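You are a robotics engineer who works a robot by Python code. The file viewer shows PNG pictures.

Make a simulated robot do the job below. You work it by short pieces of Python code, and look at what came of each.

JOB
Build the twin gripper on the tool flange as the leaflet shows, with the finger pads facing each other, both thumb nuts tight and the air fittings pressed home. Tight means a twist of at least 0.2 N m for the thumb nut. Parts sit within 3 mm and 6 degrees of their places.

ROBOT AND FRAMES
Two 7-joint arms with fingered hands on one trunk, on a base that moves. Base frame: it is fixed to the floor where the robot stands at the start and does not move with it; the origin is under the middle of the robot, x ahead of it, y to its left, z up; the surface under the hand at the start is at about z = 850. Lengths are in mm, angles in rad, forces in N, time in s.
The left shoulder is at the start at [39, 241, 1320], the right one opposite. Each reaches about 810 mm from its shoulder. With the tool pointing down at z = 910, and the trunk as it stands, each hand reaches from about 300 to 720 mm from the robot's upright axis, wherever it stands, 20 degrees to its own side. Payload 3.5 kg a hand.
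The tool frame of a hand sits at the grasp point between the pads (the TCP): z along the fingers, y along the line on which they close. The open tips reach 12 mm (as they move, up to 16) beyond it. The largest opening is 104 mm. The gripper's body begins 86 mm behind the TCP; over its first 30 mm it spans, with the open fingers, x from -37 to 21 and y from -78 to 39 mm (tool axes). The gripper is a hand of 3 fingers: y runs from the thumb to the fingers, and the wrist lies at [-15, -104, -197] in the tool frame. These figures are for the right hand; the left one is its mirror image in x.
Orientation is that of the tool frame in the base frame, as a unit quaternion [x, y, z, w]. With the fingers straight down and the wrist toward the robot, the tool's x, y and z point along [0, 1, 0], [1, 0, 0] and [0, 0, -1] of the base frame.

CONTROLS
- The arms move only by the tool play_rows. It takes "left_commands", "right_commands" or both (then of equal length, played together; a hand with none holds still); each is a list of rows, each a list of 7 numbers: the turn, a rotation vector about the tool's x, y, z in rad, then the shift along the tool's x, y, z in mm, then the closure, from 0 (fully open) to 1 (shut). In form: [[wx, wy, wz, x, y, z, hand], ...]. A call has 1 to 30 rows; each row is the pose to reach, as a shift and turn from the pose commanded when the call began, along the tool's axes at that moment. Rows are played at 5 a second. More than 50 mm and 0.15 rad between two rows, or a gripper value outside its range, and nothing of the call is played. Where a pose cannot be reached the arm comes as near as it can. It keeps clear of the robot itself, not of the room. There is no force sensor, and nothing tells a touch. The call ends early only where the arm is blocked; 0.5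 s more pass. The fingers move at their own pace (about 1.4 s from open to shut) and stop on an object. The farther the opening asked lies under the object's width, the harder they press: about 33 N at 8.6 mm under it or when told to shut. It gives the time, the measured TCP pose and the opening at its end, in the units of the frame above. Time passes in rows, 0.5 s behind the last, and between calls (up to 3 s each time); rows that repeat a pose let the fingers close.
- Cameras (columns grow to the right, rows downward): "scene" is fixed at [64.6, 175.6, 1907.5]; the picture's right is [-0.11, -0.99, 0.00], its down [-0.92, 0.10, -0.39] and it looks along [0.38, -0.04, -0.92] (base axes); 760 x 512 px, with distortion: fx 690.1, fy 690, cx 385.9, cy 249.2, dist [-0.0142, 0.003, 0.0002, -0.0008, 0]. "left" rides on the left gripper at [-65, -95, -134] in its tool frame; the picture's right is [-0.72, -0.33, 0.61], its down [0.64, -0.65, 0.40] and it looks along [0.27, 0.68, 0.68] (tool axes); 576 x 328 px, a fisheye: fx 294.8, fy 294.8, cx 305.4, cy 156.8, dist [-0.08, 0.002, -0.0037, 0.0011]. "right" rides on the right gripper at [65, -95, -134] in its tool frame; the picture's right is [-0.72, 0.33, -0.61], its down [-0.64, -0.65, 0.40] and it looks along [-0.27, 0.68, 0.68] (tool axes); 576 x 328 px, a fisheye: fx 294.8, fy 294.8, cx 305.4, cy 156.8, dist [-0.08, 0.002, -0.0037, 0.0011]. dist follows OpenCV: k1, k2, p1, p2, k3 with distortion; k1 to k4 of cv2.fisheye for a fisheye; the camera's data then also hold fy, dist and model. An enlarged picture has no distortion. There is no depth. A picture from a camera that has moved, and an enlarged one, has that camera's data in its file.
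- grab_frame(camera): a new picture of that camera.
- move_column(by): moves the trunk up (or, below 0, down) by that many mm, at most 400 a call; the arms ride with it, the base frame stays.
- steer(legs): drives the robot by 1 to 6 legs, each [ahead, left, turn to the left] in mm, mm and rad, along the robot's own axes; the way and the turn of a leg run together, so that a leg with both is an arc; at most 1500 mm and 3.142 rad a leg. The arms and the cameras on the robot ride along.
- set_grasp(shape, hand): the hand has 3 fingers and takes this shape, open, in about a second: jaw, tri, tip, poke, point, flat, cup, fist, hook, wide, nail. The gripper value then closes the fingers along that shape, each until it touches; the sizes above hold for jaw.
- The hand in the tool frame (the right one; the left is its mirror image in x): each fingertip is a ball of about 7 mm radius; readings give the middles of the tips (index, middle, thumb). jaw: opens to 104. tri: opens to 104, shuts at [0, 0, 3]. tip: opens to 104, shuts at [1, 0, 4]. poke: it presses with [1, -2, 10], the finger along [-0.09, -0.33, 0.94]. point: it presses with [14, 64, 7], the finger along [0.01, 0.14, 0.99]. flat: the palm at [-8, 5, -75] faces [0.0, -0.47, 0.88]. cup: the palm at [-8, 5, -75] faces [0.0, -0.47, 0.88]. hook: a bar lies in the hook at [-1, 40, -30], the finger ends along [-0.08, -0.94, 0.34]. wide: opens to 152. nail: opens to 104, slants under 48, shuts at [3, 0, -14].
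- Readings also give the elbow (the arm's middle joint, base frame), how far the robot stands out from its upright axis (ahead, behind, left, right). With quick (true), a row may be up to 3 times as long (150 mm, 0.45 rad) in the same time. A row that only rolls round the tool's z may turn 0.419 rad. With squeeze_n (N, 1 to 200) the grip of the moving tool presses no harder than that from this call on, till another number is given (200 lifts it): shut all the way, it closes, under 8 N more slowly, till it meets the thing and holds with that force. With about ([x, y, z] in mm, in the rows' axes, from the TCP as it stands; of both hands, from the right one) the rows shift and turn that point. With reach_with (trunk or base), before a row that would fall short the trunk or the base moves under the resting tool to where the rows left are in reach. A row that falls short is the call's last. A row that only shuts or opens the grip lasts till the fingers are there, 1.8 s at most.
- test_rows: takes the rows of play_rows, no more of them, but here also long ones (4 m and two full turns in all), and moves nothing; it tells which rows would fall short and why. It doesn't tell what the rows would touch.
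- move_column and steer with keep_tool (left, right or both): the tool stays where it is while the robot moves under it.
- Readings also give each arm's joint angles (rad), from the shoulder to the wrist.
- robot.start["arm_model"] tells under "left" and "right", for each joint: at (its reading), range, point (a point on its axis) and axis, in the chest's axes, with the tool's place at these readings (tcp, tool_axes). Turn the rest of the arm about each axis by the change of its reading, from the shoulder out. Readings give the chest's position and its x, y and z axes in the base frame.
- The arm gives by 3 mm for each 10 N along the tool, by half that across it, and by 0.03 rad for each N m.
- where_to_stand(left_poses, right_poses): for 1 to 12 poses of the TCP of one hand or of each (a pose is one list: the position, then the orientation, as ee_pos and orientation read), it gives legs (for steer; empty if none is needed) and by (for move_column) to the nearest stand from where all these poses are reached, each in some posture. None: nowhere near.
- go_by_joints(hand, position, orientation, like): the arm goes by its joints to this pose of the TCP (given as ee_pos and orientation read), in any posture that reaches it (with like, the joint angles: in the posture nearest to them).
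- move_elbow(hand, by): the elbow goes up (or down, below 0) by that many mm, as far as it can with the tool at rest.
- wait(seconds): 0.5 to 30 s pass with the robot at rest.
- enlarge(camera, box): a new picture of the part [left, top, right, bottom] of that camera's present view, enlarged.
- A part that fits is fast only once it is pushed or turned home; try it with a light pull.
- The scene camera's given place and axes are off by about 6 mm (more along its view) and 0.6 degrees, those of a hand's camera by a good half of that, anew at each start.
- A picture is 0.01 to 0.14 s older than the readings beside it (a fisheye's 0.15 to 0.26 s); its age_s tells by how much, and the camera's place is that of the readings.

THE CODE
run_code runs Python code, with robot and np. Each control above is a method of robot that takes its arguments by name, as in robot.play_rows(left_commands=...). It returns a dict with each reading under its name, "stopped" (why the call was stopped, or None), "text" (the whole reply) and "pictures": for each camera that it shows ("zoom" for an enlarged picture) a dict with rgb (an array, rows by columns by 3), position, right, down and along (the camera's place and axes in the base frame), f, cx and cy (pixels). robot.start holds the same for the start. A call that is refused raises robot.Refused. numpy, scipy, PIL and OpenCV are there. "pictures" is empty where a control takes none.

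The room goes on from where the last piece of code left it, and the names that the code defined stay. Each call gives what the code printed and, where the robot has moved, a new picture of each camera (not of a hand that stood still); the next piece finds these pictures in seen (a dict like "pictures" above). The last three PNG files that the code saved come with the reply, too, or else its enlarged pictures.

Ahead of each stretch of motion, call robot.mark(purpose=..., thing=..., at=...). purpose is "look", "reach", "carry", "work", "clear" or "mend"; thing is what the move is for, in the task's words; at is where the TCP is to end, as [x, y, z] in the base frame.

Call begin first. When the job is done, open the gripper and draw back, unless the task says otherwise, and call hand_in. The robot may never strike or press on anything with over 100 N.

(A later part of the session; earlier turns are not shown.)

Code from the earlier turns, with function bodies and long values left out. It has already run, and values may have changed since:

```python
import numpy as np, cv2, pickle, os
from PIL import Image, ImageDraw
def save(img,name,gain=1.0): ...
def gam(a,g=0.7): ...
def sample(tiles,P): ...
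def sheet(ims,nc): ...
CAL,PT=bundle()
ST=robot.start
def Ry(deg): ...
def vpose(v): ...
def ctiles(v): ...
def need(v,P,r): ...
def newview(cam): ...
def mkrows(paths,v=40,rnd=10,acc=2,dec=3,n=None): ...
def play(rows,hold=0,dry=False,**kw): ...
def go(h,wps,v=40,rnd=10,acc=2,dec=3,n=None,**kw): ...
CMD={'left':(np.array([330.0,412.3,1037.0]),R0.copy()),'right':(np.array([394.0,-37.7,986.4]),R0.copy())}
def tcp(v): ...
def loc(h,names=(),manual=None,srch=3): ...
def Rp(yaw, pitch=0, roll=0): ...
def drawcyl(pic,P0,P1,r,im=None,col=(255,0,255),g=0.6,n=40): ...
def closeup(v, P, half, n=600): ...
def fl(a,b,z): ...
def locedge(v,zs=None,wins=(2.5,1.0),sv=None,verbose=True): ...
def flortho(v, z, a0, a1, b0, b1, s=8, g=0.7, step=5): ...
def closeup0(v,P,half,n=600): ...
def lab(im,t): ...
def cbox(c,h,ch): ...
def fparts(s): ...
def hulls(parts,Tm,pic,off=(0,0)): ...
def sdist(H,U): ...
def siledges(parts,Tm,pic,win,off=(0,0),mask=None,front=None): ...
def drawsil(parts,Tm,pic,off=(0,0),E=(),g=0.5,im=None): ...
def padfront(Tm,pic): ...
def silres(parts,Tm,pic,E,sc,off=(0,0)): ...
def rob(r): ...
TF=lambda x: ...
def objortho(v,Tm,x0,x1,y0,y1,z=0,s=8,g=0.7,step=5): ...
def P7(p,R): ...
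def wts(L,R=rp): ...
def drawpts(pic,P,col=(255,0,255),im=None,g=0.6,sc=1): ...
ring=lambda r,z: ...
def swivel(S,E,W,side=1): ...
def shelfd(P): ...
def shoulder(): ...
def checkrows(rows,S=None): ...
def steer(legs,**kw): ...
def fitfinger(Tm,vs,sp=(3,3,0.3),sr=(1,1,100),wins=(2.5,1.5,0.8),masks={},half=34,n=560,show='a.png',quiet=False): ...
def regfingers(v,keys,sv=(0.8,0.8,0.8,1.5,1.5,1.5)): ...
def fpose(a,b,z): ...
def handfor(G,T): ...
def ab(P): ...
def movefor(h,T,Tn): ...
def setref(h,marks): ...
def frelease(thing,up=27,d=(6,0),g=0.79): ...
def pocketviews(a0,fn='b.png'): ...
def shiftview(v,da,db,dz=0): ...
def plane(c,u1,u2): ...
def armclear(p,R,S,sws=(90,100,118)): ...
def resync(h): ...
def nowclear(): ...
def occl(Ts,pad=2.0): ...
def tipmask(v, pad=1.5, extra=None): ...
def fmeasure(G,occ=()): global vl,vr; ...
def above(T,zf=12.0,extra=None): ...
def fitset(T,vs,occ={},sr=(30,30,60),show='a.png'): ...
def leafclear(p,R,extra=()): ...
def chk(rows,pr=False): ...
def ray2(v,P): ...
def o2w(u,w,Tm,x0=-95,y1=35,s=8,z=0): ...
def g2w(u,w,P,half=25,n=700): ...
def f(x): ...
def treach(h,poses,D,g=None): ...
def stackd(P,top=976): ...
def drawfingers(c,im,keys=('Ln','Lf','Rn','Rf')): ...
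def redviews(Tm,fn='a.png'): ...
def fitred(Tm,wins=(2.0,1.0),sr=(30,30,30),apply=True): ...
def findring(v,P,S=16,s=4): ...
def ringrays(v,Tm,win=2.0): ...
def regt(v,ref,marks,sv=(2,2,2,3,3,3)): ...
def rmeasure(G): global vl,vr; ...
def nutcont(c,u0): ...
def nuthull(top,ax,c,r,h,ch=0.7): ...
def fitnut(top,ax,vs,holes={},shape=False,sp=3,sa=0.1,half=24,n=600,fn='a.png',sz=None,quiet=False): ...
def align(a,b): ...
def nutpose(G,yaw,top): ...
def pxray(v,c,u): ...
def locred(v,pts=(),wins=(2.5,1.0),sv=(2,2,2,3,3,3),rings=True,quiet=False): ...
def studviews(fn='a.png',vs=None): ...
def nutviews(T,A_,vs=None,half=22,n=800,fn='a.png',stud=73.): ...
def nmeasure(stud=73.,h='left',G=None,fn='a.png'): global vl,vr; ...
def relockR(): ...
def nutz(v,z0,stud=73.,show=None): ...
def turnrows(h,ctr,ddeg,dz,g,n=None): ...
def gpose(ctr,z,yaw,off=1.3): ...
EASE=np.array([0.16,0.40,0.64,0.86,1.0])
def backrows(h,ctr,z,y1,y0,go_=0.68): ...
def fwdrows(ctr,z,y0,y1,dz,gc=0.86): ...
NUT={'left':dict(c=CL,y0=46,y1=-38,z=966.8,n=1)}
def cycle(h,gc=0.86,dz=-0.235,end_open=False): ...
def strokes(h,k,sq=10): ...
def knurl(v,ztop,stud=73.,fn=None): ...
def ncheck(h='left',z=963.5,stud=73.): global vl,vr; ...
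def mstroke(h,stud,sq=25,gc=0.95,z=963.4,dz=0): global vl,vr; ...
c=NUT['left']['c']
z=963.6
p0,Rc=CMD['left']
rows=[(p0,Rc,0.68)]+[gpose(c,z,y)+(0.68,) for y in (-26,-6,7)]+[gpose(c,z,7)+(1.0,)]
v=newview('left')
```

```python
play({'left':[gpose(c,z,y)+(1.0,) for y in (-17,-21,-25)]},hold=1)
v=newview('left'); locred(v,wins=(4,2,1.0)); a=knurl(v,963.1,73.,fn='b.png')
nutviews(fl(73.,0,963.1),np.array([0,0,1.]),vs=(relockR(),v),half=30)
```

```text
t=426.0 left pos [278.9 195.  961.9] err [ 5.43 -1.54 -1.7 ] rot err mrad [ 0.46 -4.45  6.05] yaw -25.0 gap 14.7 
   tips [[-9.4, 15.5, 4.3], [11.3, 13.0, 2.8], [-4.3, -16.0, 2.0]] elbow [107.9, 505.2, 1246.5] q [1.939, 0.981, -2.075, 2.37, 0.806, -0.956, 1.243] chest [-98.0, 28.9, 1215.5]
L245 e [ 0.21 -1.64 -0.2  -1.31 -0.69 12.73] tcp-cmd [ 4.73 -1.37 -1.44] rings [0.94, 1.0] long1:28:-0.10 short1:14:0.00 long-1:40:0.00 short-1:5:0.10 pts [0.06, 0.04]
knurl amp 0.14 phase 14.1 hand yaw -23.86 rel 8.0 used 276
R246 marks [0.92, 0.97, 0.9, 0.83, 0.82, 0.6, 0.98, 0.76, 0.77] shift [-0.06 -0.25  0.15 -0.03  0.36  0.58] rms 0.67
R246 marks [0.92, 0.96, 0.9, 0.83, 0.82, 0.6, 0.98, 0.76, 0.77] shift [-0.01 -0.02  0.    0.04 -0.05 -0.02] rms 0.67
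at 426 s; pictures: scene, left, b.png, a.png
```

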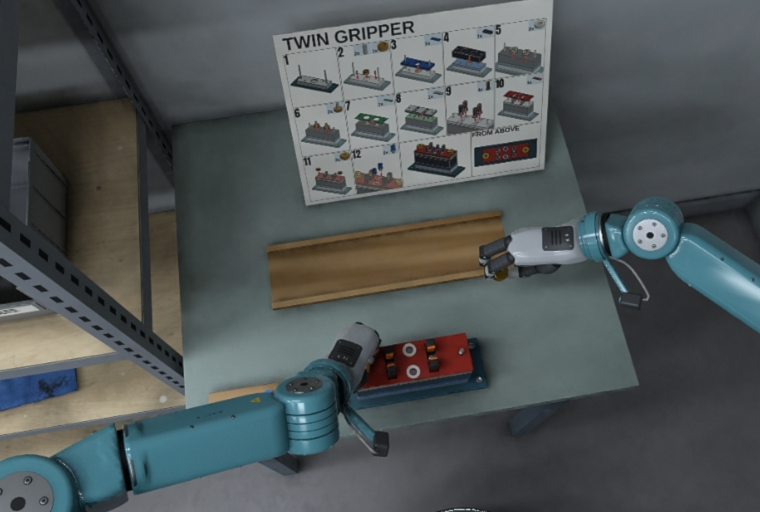

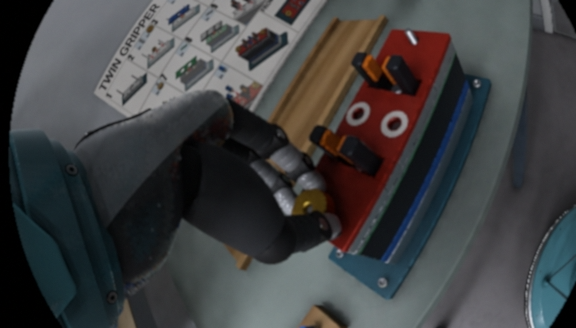

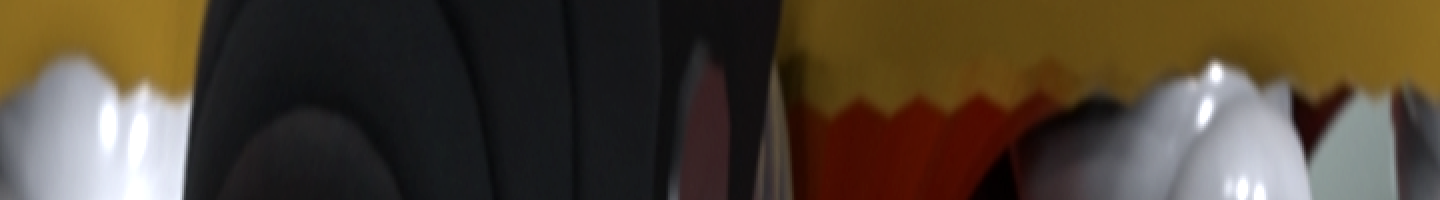

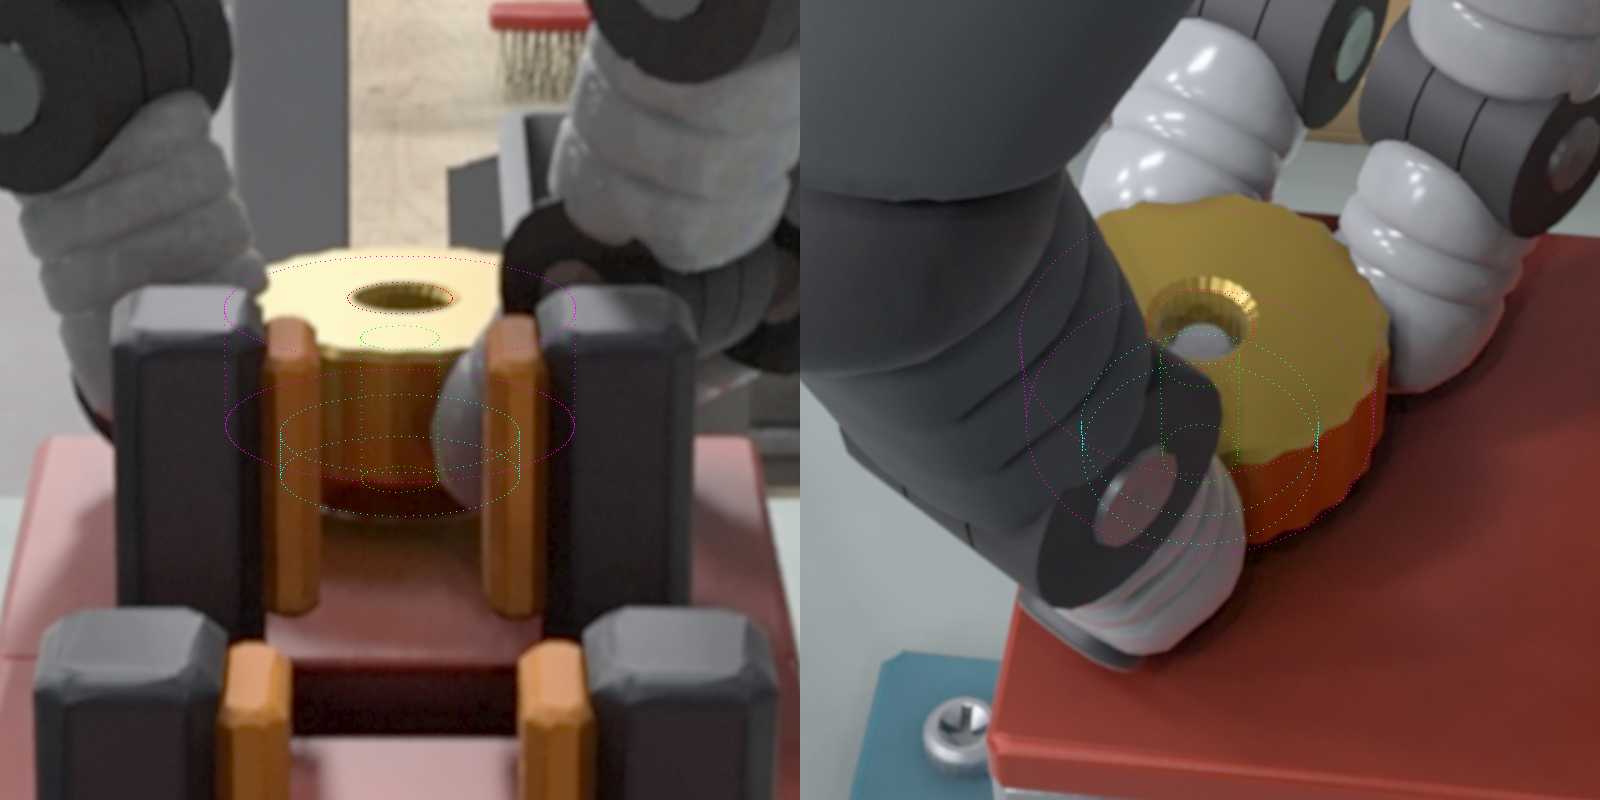

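```python
play({'left':[gpose(c,z,y)+(1.0,) for y in (-29,-33,-37)]},hold=1)
v=newview('left'); locred(v,wins=(4,2,1.0)); a=knurl(v,963.1,73.,fn='b.png')
nutviews(fl(73.,0,963.1),np.array([0,0,1.]),vs=(relockR(),v),half=30)
```

```text
t=427.2 left pos [278.6 194.9 961.9] err [ 4.99 -1.88 -1.7 ] rot err mrad [0.   0.   6.74] yaw -37.0 gap 14.7 
   tips [[-8.0, 14.6, 4.1], [11.7, 14.4, 2.5], [-2.6, -16.1, 2.2]] elbow [98.0, 513.6, 1249.2] q [1.977, 1.018, -2.115, 2.318, 0.941, -0.78, 0.934] chest [-98.3, 28.5, 1215.6]
L247 e [-0.15  0.06  0.49 -0.7  -1.39  0.34] tcp-cmd [ 4.52 -1.77 -1.44] rings [1.0, 1.0] long1:24:-0.12 short1:14:0.00 long-1:40:-0.07 short-1:4:0.05 pts [0.02, 0.01]
knurl amp 0.15 phase 1.0 hand yaw -36.52 rel 7.5 used 285
R248 marks [0.92, 0.97, 0.9, 0.83, 0.79, 0.59, 0.98, 0.75, 0.72] shift [-0.08 -0.21  0.08 -0.15  0.18  0.16] rms 0.71
R248 marks [0.92, 0.96, 0.9, 0.83, 0.79, 0.6, 0.98, 0.75, 0.72] shift [-0.05 -0.01 -0.01  0.05 -0.17 -0.12] rms 0.69
at 427 s; pictures: scene, left, b.png, a.png
```

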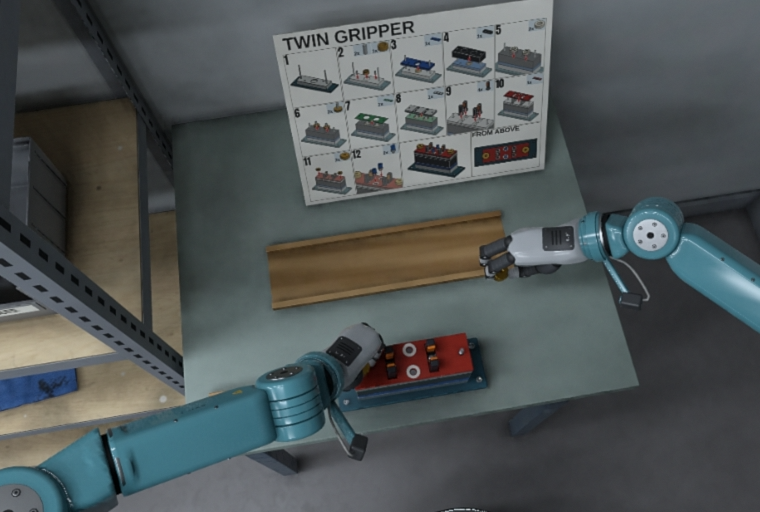

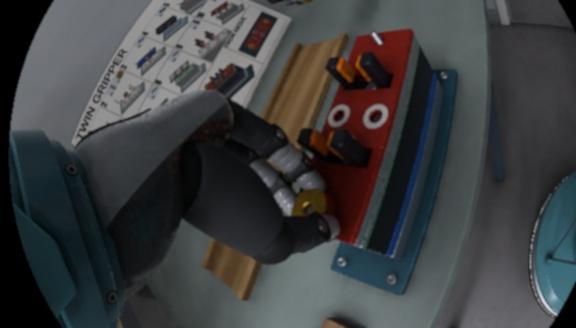

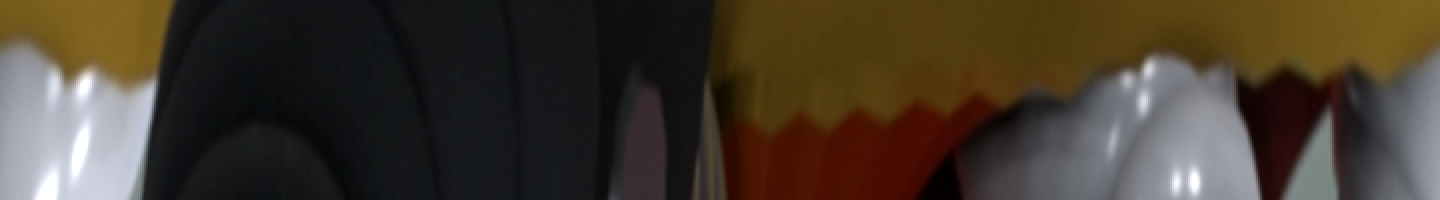

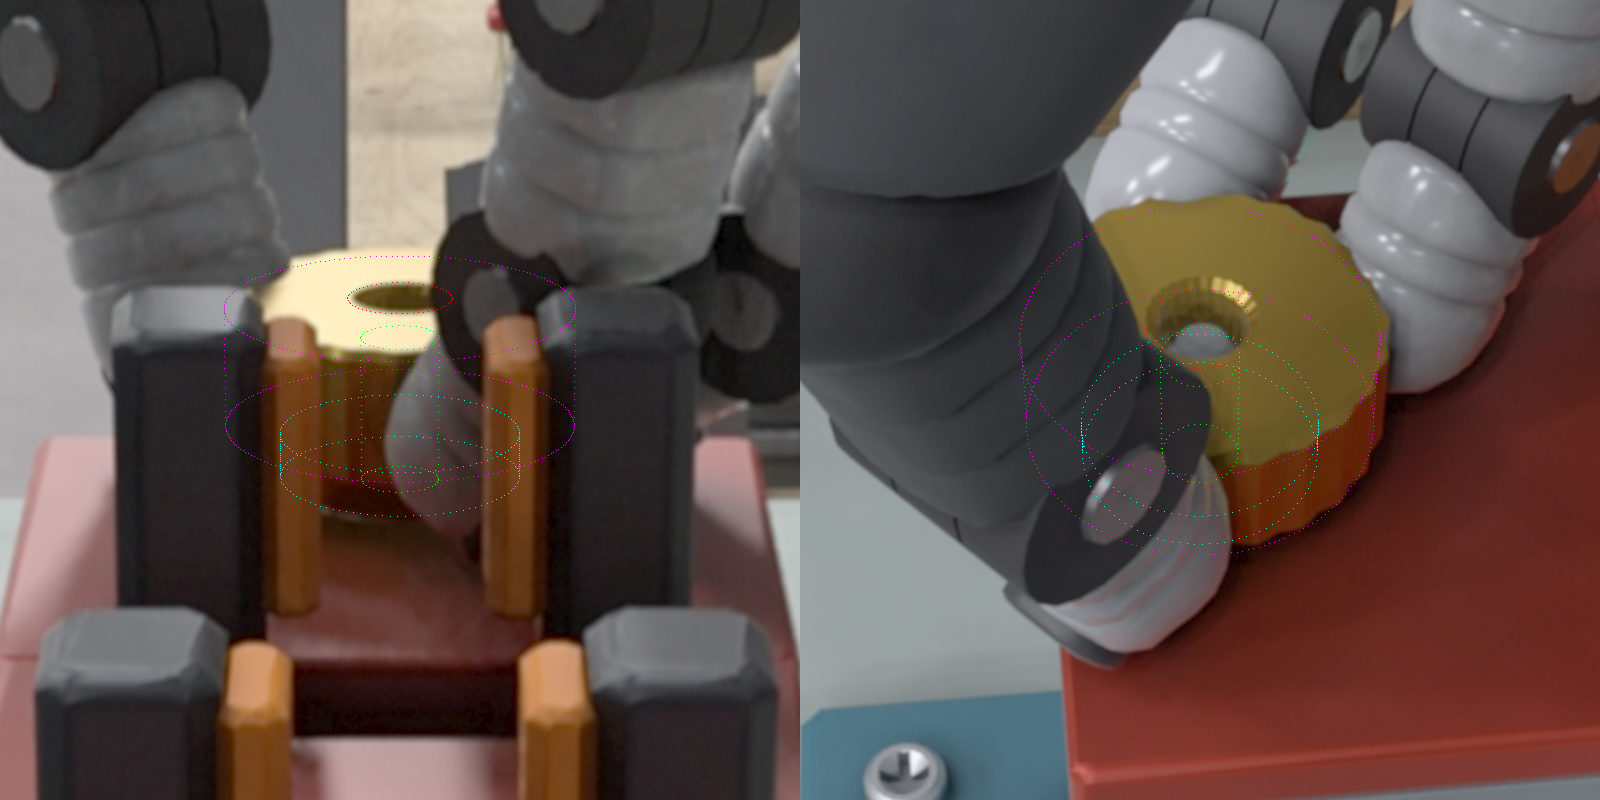

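```python
def strip(v,stud=73.,ztop=963.1,half=50,ctr=None,s=8):
    P=fl(stud,0,ztop) if ctr is None else ctr; pos,_=vpose(v); a0=np.degrees(np.arctan2(*(pos-P)[1::-1])); a0=round(a0/15)*15
    an=np.radians(a0+np.arange(-half,half,1/s)); zz=np.arange(2,-12,-0.07)
    Q=P+np.stack([13.45*np.cos(an)[None]+0*zz[:,None],13.45*np.sin(an)[None]+0*zz[:,None],zz[:,None]+0*an[None]],-1)
    im=Image.fromarray(gam(np.clip(sample(ctiles(v),Q),0,255),0.55)); d=ImageDraw.Draw(im)
    for k in range(-45,46,15): d.line([((k+half)*s,0),((k+half)*s,10)],fill=(0,255,0)); d.text(((k+half)*s+2,0),str((a0+k)%360),fill=(0,255,0))
    d.text((2,185),v,fill=(255,255,0)); return np.array(im)
save(sheet([strip(v) for v in ('R241','L240','R244','L243','R246','L245','R248','L247')],2),'a.png')
```

```text
at 427 s; pictures: a.png
```

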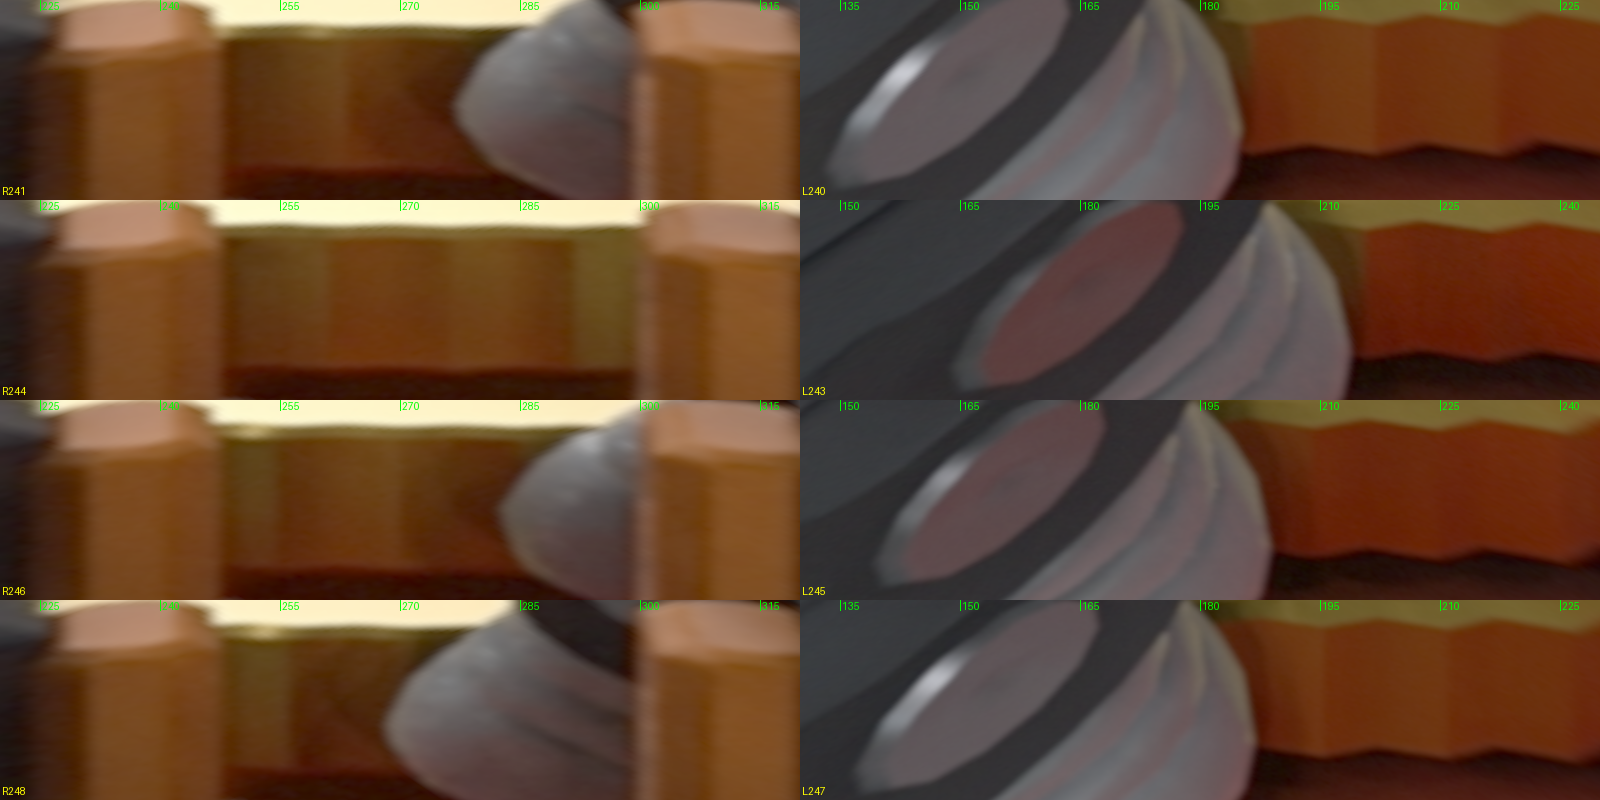

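```python
def tstep(h,c,z,ys,stud,zt=963.1):
    play({h:[gpose(c,z,y)+(1.0,) for y in ys]},hold=0)
    v=newview(h); locred(v,wins=(4,2,1.0),quiet=True); knurl(v,zt,stud); w=relockR() if h=='left' else relockL()
    return [strip(w,stud) if need(w,fl(stud,0,958.),16) is not False else None,strip(v,stud)]
_regt=regt
def regt(*a,**k):
    import io,contextlib
    with contextlib.redirect_stdout(io.StringIO()): return _regt(*a,**k)
z=963.4
p0,Rc=CMD['left']
rows=[(p0,Rc,0.68)]+[gpose(c,z,-37+83*t)+(0.68,) for t in EASE]+[gpose(c,z,46)+(1.0,)]
play({'left':rows},squeeze_n=40)
v=newview('left'); locred(v,wins=(4,2,1.0),quiet=True); knurl(v,963.1,73.); w=relockR(); need(w,fl(73.,0,958.),16); ims=[strip(w),strip(v)]
ims+=tstep('left',c,z,(36,22,8.5),73.)
ims+=tstep('left',c,z,(-3,-14),73.)
save(sheet(ims,2),'a.png')
```

```text
t=431.2 left pos [278.9 196.7 961. ] err [ 5.15  1.64 -2.4 ] rot err mrad [ 2.96 -3.35  3.59] yaw 46.0 gap 15.5 
   tips [[-10.0, 14.2, 3.6], [5.1, 15.1, 4.5], [-1.4, -17.8, 1.5]] elbow [195.2, 397.5, 1243.0] q [1.833, 0.527, -1.922, 2.222, 1.11, -1.803, 2.503] chest [-98.0, 29.1, 1215.3]
knurl amp 0.15 phase 14.5 hand yaw 46.10 rel 13.4 used 322
t=432.2 left pos [278.3 197.  961.5] err [ 4.93  1.2  -1.9 ] rot err mrad [ 6.06 -5.22  4.54] yaw 8.5 gap 15.8 
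   tips [[-10.3, 16.0, 4.5], [10.6, 10.5, 3.1], [-8.4, -16.2, 2.2]] elbow [154.5, 458.8, 1249.5] q [1.892, 0.757, -2.035, 2.386, 0.794, -1.433, 1.923] chest [-99.1, 30.2, 1218.3]
knurl amp 0.10 phase 6.0 hand yaw 9.94 rel 11.0 used 273
t=433.1 left pos [279.7 197.  961.1] err [ 6.31  0.69 -2.3 ] rot err mrad [ 5.27 -3.5   8.97] yaw -14.0 gap 15.5 
   tips [[-10.3, 16.0, 4.5], [8.8, 12.2, 2.9], [-7.7, -15.9, 2.3]] elbow [123.5, 492.0, 1255.1] q [1.976, 0.908, -2.108, 2.4, 0.761, -1.105, 1.513] chest [-96.8, 30.8, 1212.5]
knurl amp 0.16 phase 0.5 hand yaw -13.02 rel 13.5 used 279
at 433 s; pictures: scene, left, a.png
```

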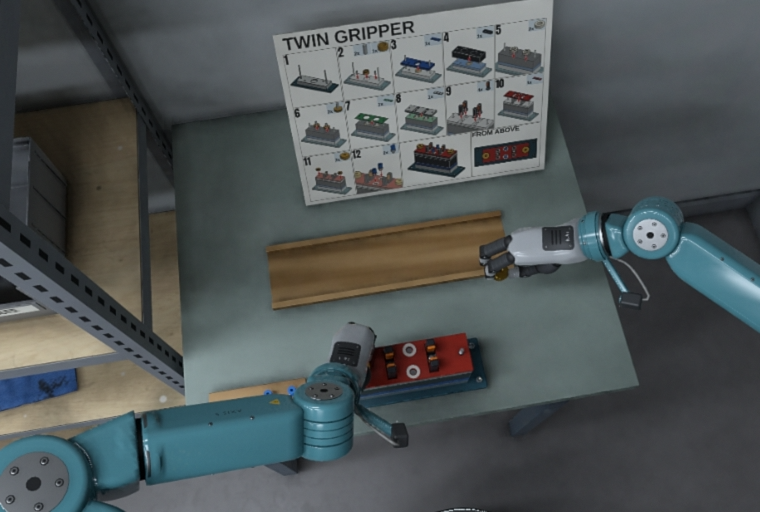

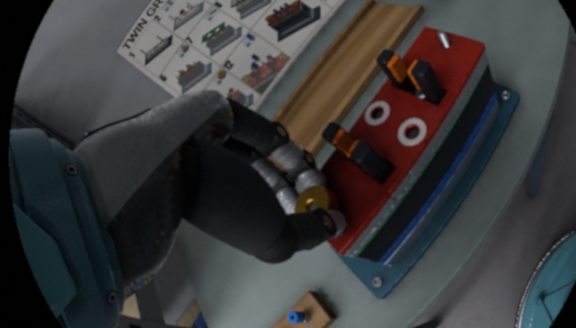

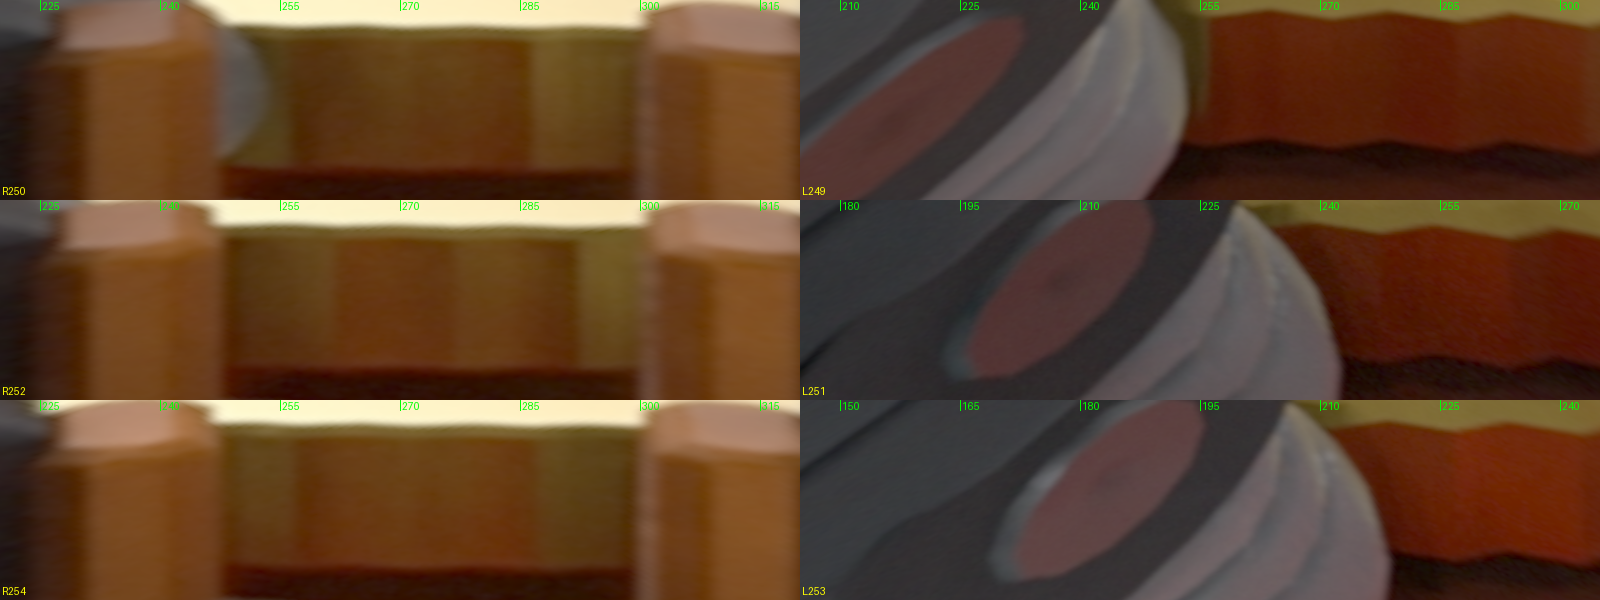

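```python
ims=ims[-2:]
ims+=tstep('left',c,z,(-18,-21.5),73.)
ims+=tstep('left',c,z,(-29,-37),73.)
save(sheet(ims,2),'a.png')
```

```text
t=434.0 left pos [278.8 196.3 961.7] err [ 5.36 -0.17 -1.7 ] rot err mrad [ 5.63 -8.26  9.85] yaw -21.5 gap 14.8 
   tips [[-11.1, 15.1, 3.5], [9.6, 13.8, 4.1], [-4.0, -16.0, 1.8]] elbow [113.5, 499.3, 1253.8] q [1.991, 0.948, -2.126, 2.388, 0.782, -0.995, 1.356] chest [-97.0, 31.0, 1212.5]
knurl amp 0.13 phase 0.3 hand yaw -20.73 rel 6.0 used 301
t=434.9 left pos [283.7 195.3 961.6] err [10.09 -1.48 -1.8 ] rot err mrad [  1.77 -17.    -0.41] yaw -37.0 gap 11.3 
   tips [[-10.8, 12.0, 2.7], [8.1, 10.3, 2.9], [11.1, 6.5, -8.2]] elbow [101.1, 512.5, 1253.1] q [2.004, 1.007, -2.15, 2.311, 0.92, -0.757, 0.944] chest [-95.7, 29.9, 1216.3]
knurl amp 0.14 phase 10.0 hand yaw -37.09 rel 2.1 used 358
at 435 s; pictures: scene, left, a.png
```

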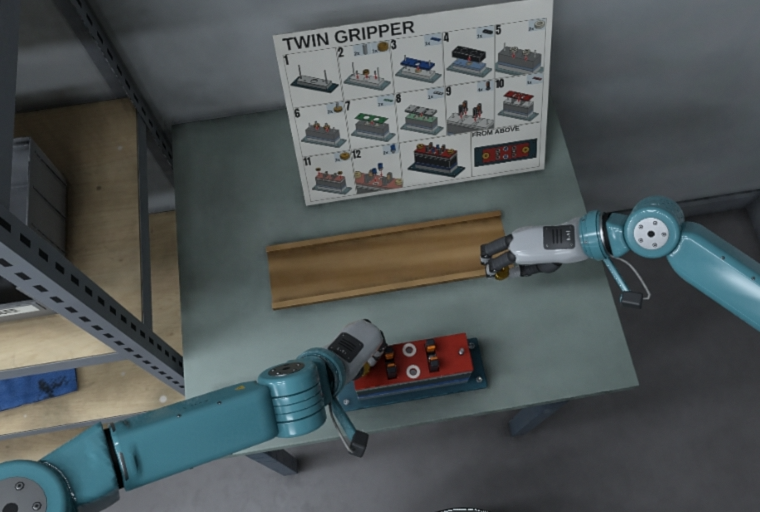

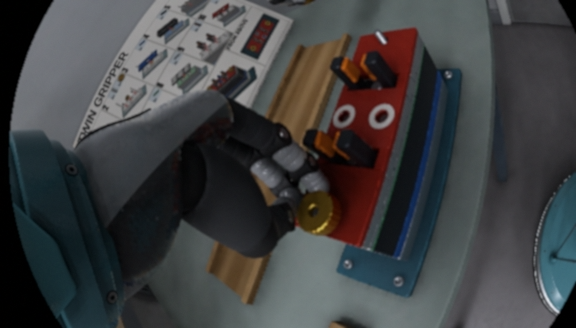

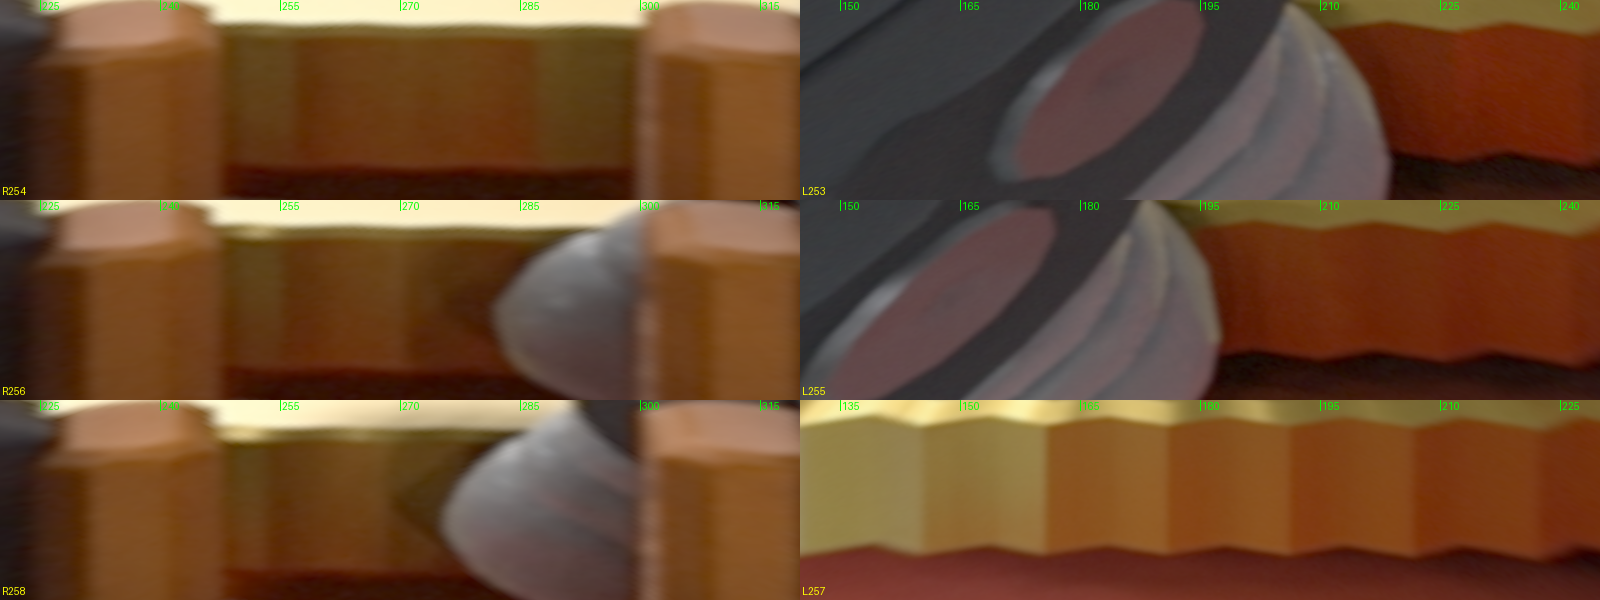

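```python
p0,Rc=CMD['left']; end=p0+[0,0,30]
robot.mark(purpose='clear',thing='first thumb nut',at=list(map(float,end)))
rows=[(p0+[0,0,1.5],Rc,0.72),(p0+[0,0,3],Rc,0.70),(p0+[0,0,4],Rc,0.70),(p0+[0,0,12],Rc,0.70),(p0+[0,0,24],Rc,0.70),(end,Rc,0.70)]
play({'left':rows},squeeze_n=8)
vr=relockR(); X=nutz(vr,963.2); print(X)
vl=newview('left'); locred(vl,wins=(4,2,1.0)); knurl(vl,963.1,73.)
nutviews(fl(73.,0,963.1),np.array([0,0,1.]),half=45)
p,R=tcp(vr); GNR=(np.array([0.1,0.6,-0.3]),np.array([0.02,0.0,-1.]))
save(closeup(vr,p,30,700)['rgb'],'b.png',1.5); print(ST['right_finger_gap'],ST['right_fingertips'])
```

```text
t=436.8 left pos [278.7 196.1 993.3] err [ 5.09 -0.68 -0.1 ] rot err mrad [ 3.57 -7.16 -0.41] yaw -37.0 gap 32.3 
   tips [[-9.3, 23.6, 4.0], [8.9, 23.1, 4.0], [0.2, -24.5, 2.8]] elbow [92.2, 515.9, 1268.4] q [2.089, 1.025, -2.124, 2.332, 1.07, -0.794, 0.874] chest [-98.7, 29.2, 1216.2]
[ 73.     0.05 963.07]
L260 e [-1.44 -0.78 -1.31  0.9  -0.46 -0.14] tcp-cmd [ 4.63 -0.68 -2.04] rings [0.97, 0.99] long1:32:-0.15 short1:14:0.05 long-1:40:-0.10 short-1:9:0.05 pts [0.04, 0.02]
knurl amp 0.18 phase 9.2 hand yaw -36.95 rel 1.1 used 372
21.0 [[9.4, 15.0, 4.2], [-9.3, 16.7, 4.5], [-0.4, -18.0, 3.7]]
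at 437 s; pictures: scene, left, a.png, b.png
```

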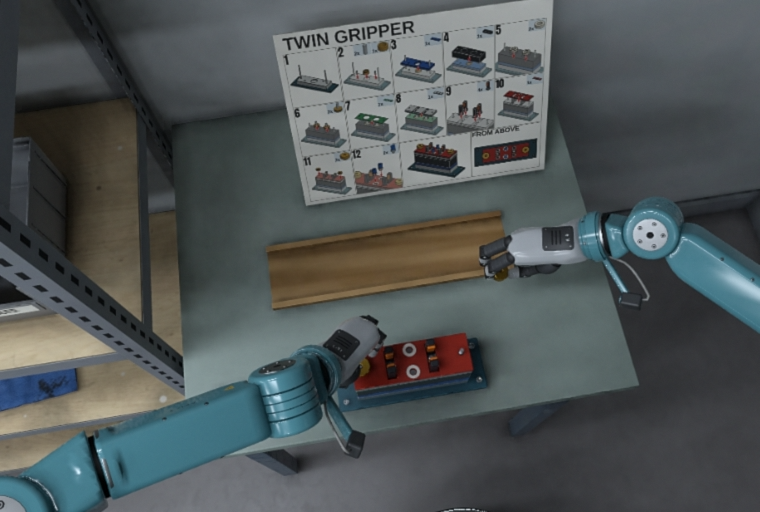

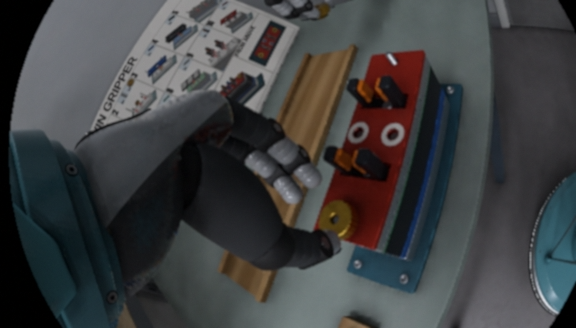

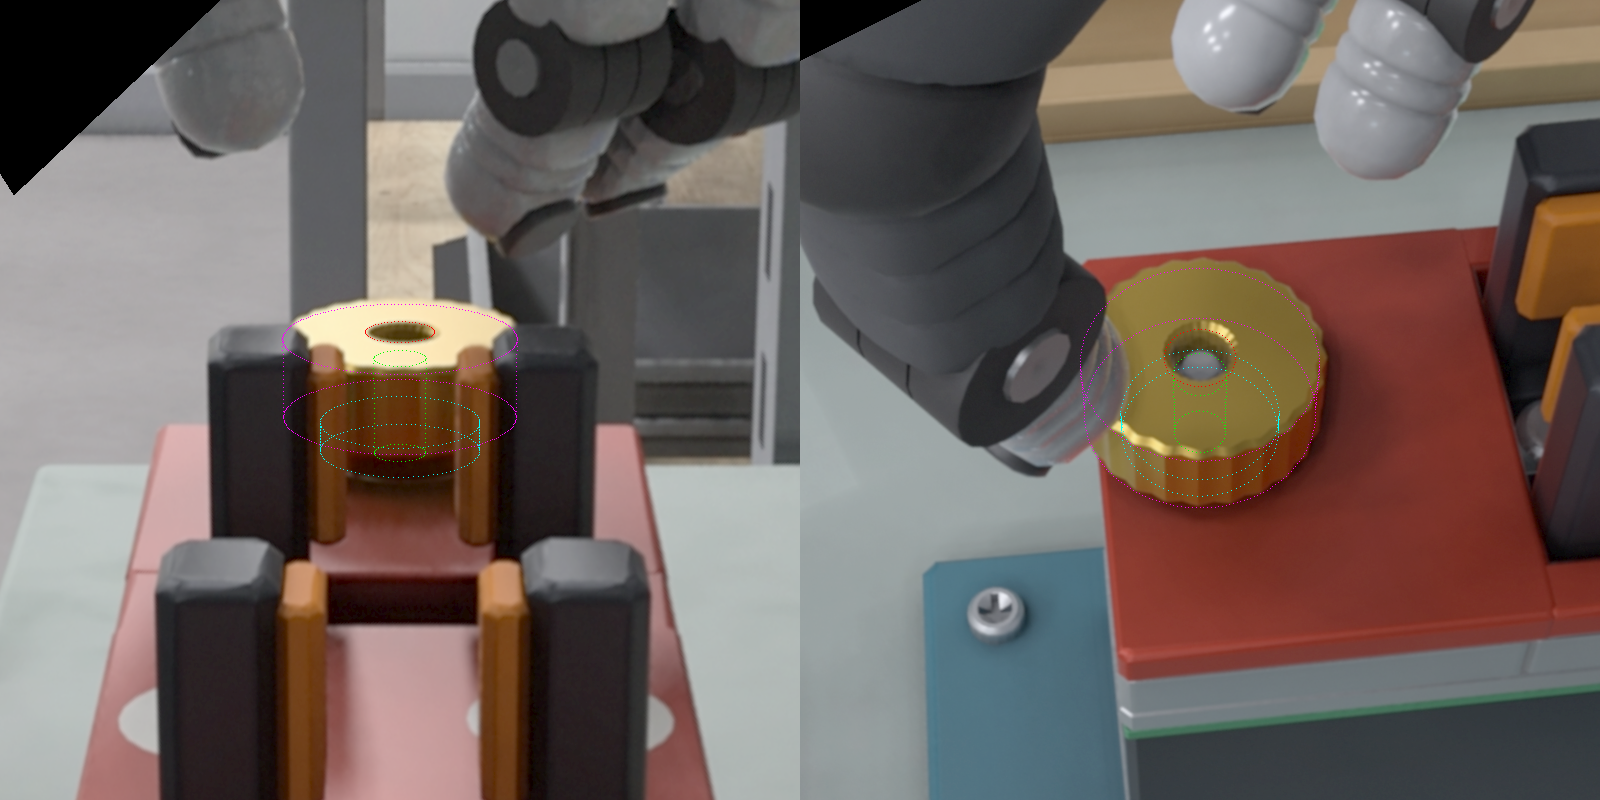

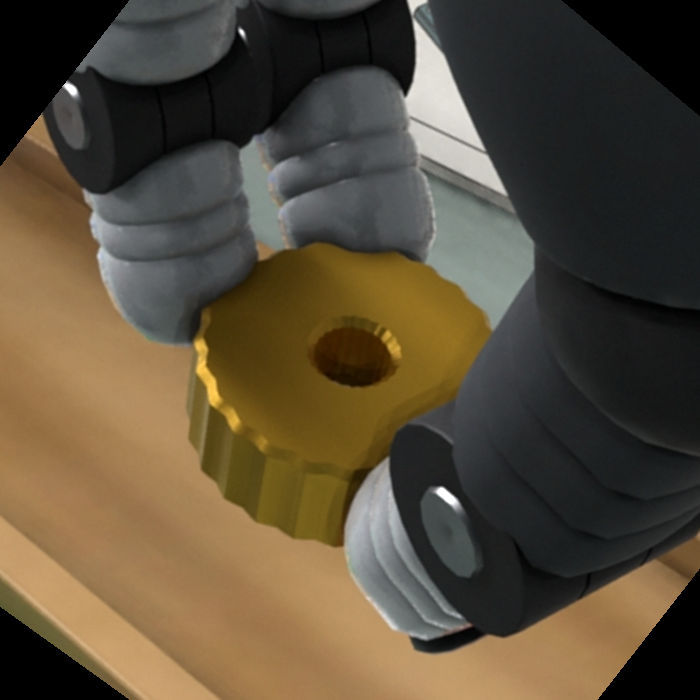

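```python
pR,RR_=nutpose((np.array([0,1.0,1.0]),np.array([0,0,-1.])),42,fl(-73.,0.,983.)); pR=pR-[4,1,-1.5]
F2=PT['fit2']; pF=np.r_[F2[:2],912.]-[4.2,-0.8,-1.5]; RF=Ry(3)
Lw=[(np.array([273.,235,994]),Ry(-25),0.72),(np.array([269.,295,950]),Ry(-2),0.76),(pF,RF,0.76)]
Rw=[(np.array([330.,18,1000]),Rp(58,9)),(pR+[0,0,12],RR_),(pR,RR_)]
rw=mkrows({'left':Lw,'right':Rw},v=26,rnd=12,dec=3); print(chk(rw['left']))
for (a,Ra,_),(b,Rb,_) in zip(rw['left'],rw['right']): print(a.round(),round(stackd(a+np.array([[0,32,11],[0,-32,11],[-17,28,11],[17,28,11]])@Ra.T,965)),b.round(),round(stackd(b+np.array([[0,32,11],[0,-32,11],[-17,28,11],[17,28,11],[0,0,17]])@Rb.T,960)))
r=play(rw,dry=True)
```

```text
(12, np.float64(256.0), np.float64(277.0), np.float64(169.0), np.float64(281.0))
[274. 200. 993.] 17 [385. -22. 984.] 69
[273. 211. 994.] 18 [376. -16. 986.] 62
[273. 225. 994.] 18 [365.  -8. 990.] 53
[273. 238. 991.] 15 [355.  -0. 993.] 46
[272. 250. 983.] 19 [344.   8. 996.] 41
[271. 262. 974.] 30 [333.  16. 999.] 35
[270. 273. 966.] 44 [320.  24. 999.] 27
[270. 285. 957.] 57 [308.  32. 999.] 23
[269. 295. 945.] 69 [295.  39. 998.] 21
[269. 300. 928.] 76 [285.  45. 995.] 18
[269. 303. 917.] 79 [282.  47. 988.] 11
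[269. 304. 913.] 80 [282.  47. 985.] 8
12 rows: every row is in reach
at 437 s; pictures: scene
```

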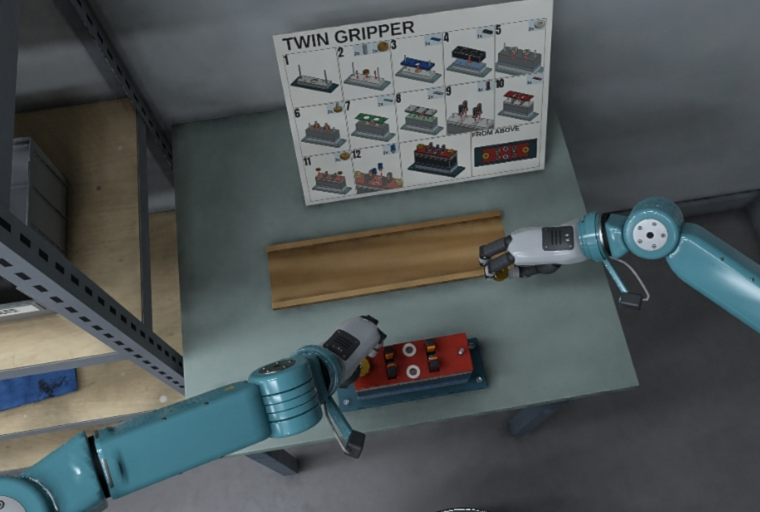

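```python
robot.mark(purpose='carry',thing='second thumb nut (left hand reaches for an air fitting)',at=[286.4,48.9,975.0])
r=play(rw,hold=1)
vl,_=loc('left',('scr1','scr2')); locedge(vl,(951,957)); pl_,Rl_=tcp(vl)
vr=newview('right'); locred(vr,wins=(4,2,1.0))
ims=[]
for v in (vl,vr):
    P=PT['fit2']; c=closeup(v,P+[0,8,-8],35,800); im=drawcyl(c,P,P-[0,0,15],6.25); P=PT['fit1']; ims.append(drawcyl(c,P,P-[0,0,15],6.25,im))
save(sheet(ims,2),'a.png')
```

```text
t=439.6 left pos [274.9 302.9 913.9] err [ 6.24 -0.86  0.4 ] rot err mrad [-1.38 -1.45  1.38] yaw 3.0 gap 22.8 
   tips [[-9.3, 20.1, 3.6], [8.2, 20.6, 4.1], [-0.2, -21.1, 2.7]] elbow [50.7, 543.9, 1213.4] q [1.838, 1.218, -2.164, 2.381, 0.567, -1.108, 1.545] chest [-97.0, 29.2, 1211.9]
t=439.6 right pos [284.5  46.6 985.1] err [ 2.9  -0.64 -0.4 ] rot err mrad [-0.61 -6.3  -0.93] yaw 42.0 gap 20.9 
   tips [[9.4, 15.0, 4.2], [-7.6, 16.9, 3.8], [-0.4, -18.0, 3.7]] elbow [206.7, -312.8, 1177.2] q [1.571, 0.436, -1.543, 2.075, 0.93, -1.216, 0.99] chest [-97.0, 29.2, 1211.9]
L261 e [-0.07  0.94 -0.74  2.55  0.48  0.54] tcp [274.34 303.14 913.36] tcp-cmd [ 5.68 -0.62 -0.14] rot [1.68 0.19 1.87]
     long1:5:0.70 short1:10:0.05 long-1:7:-0.06 stud1:3:-0.41 stud1:3:-0.61
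R262 e [ 0.36 -0.15 -0.15  1.86 -0.81  0.19] tcp-cmd [ 4.82 -0.07  1.12] rings [1.0, 1.0] long1:24:-0.05 short1:8:0.03 long-1:40:-0.05 short-1:7:-0.05 pts [0.07, 0.12]
at 440 s; pictures: scene, right, left, a.png
```

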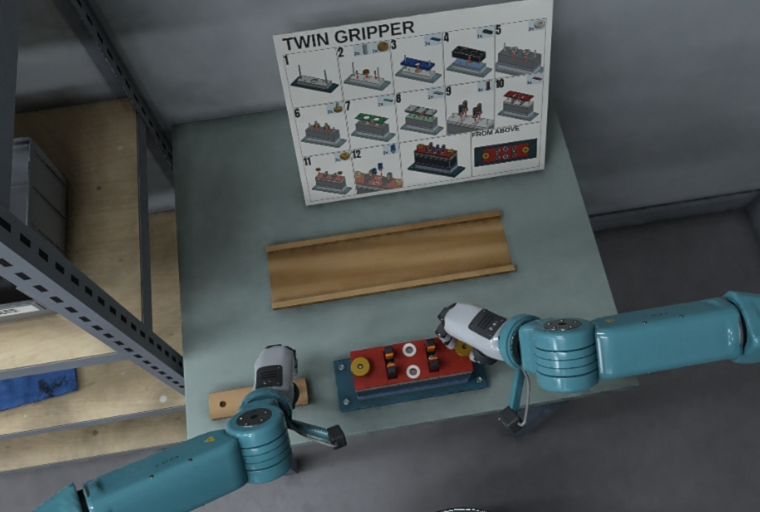

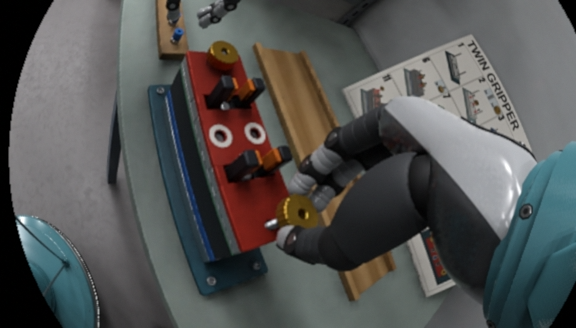

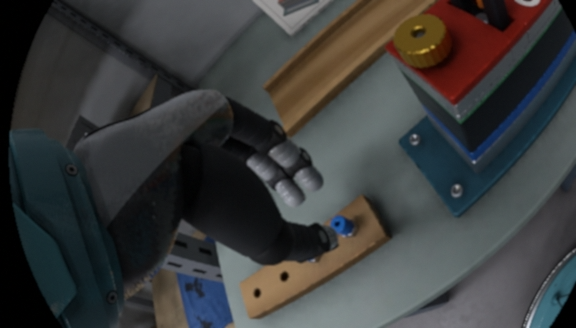

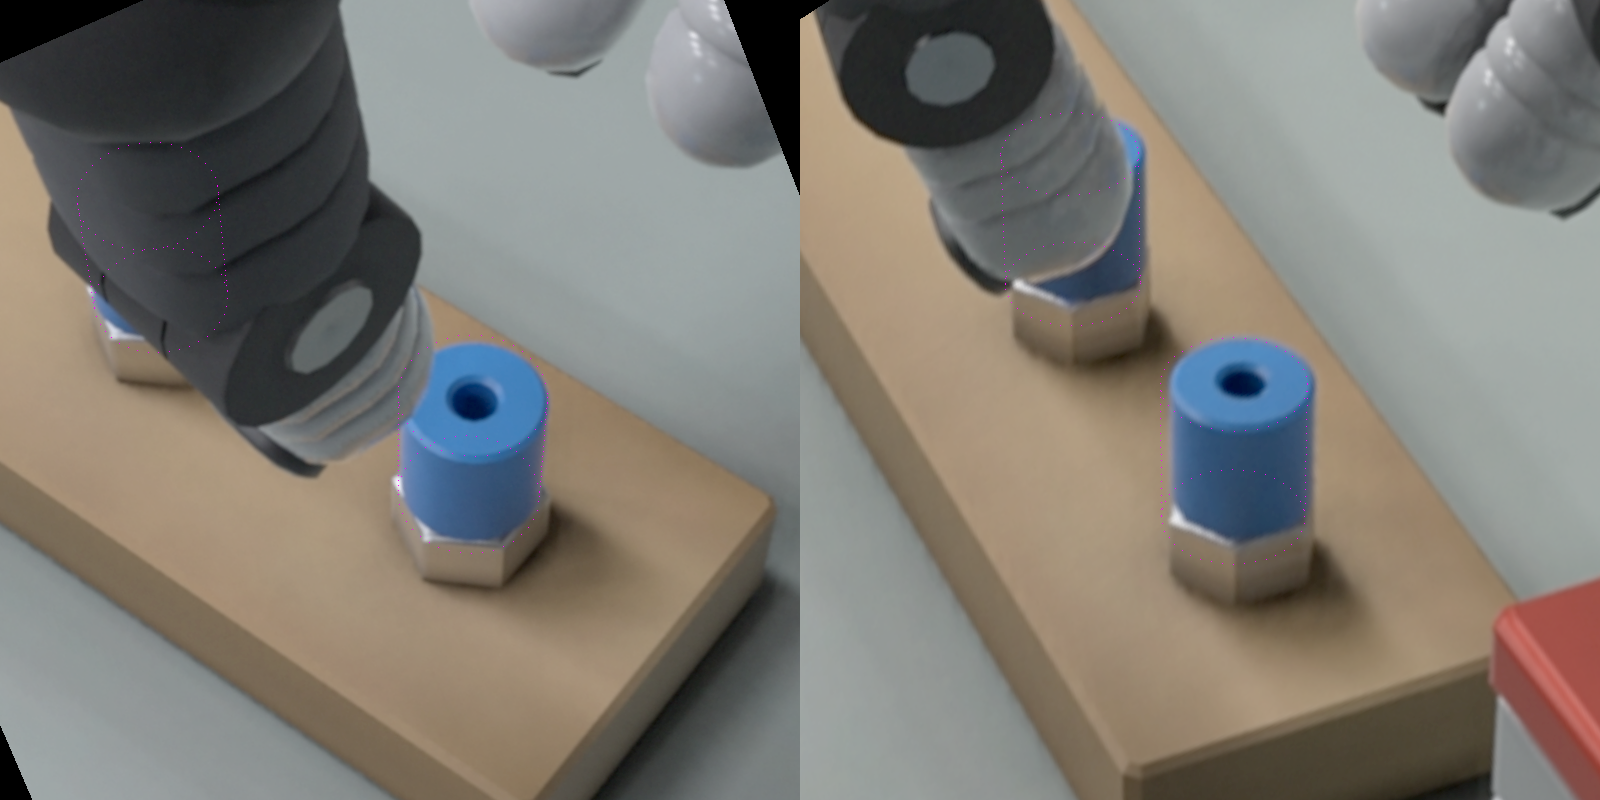

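```python
c=closeup(vl,PT['fit2']+[0,8,-8],35,800); pos,Rc_=vpose(vl); d=Rc_@pxray(vl,c,(474,399)); Fm=pos+d*(883.0-pos[2])/d[2]; print(Fm,Rl_.T@(Fm-pl_))
robot.mark(purpose='reach',thing='first air fitting',at=[272.5,303.0,880.5])
p0,Rc=CMD['left']; tgt=Fm-Rc@[0,1.3,-2.7]; pg=p0+(tgt-pl_); print(pg-p0)
go('left',[(pg+[0,0,16],Rc,0.78),(pg,Rc,0.78)],v=11,rnd=3,dec=2,hold=1)
vl,_=loc('left',('scr1','scr2')); locedge(vl,(951,957)); pl_,Rl_=tcp(vl); vr=newview('right'); locred(vr,wins=(4,2,1.0))
ims=[]
for v in (vl,vr):
    P=pl_+Rl_@[0,1.3,-2.7]; c=closeup(v,P+[0,0,-8],35,800); ims.append(drawcyl(c,P,P-[0,0,13.5],6.15))
save(sheet(ims,2),'a.png')
```

```text
[272.61 302.63 883.  ] [-0.47 -1.75 30.36]
[ -3.03  -0.58 -33.06]
t=441.1 left pos [271.8 302.  879.6] err [ 6.17 -1.18 -0.84] rot err mrad [-1.45  1.38  1.38] yaw 3.0 gap 21.6 
   tips [[-9.3, 18.9, 4.0], [8.7, 19.1, 3.9], [-0.3, -20.2, 2.6]] elbow [57.5, 541.9, 1200.4] q [1.73, 1.187, -2.18, 2.34, 0.44, -1.079, 1.618] chest [-96.5, 29.3, 1211.8]
L263 e [-1.17 -0.26 -0.99 -0.13  1.86  0.05] tcp [270.22 302.9  878.63] tcp-cmd [ 4.58 -0.28 -1.81] rot [0.59 3.35 1.89]
     long1:6:0.14 short1:10:0.00 long-1:7:0.06
R264 e [-1.25 -1.02  0.47  2.06 -0.76 -0.87] tcp-cmd [ 3.86 -0.13 -0.2 ] rings [1.0, 1.0] long1:23:-0.10 short1:8:0.05 long-1:40:-0.05 short-1:7:0.00 pts [0.08, 0.08]
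at 441 s; pictures: scene, left, a.png
```

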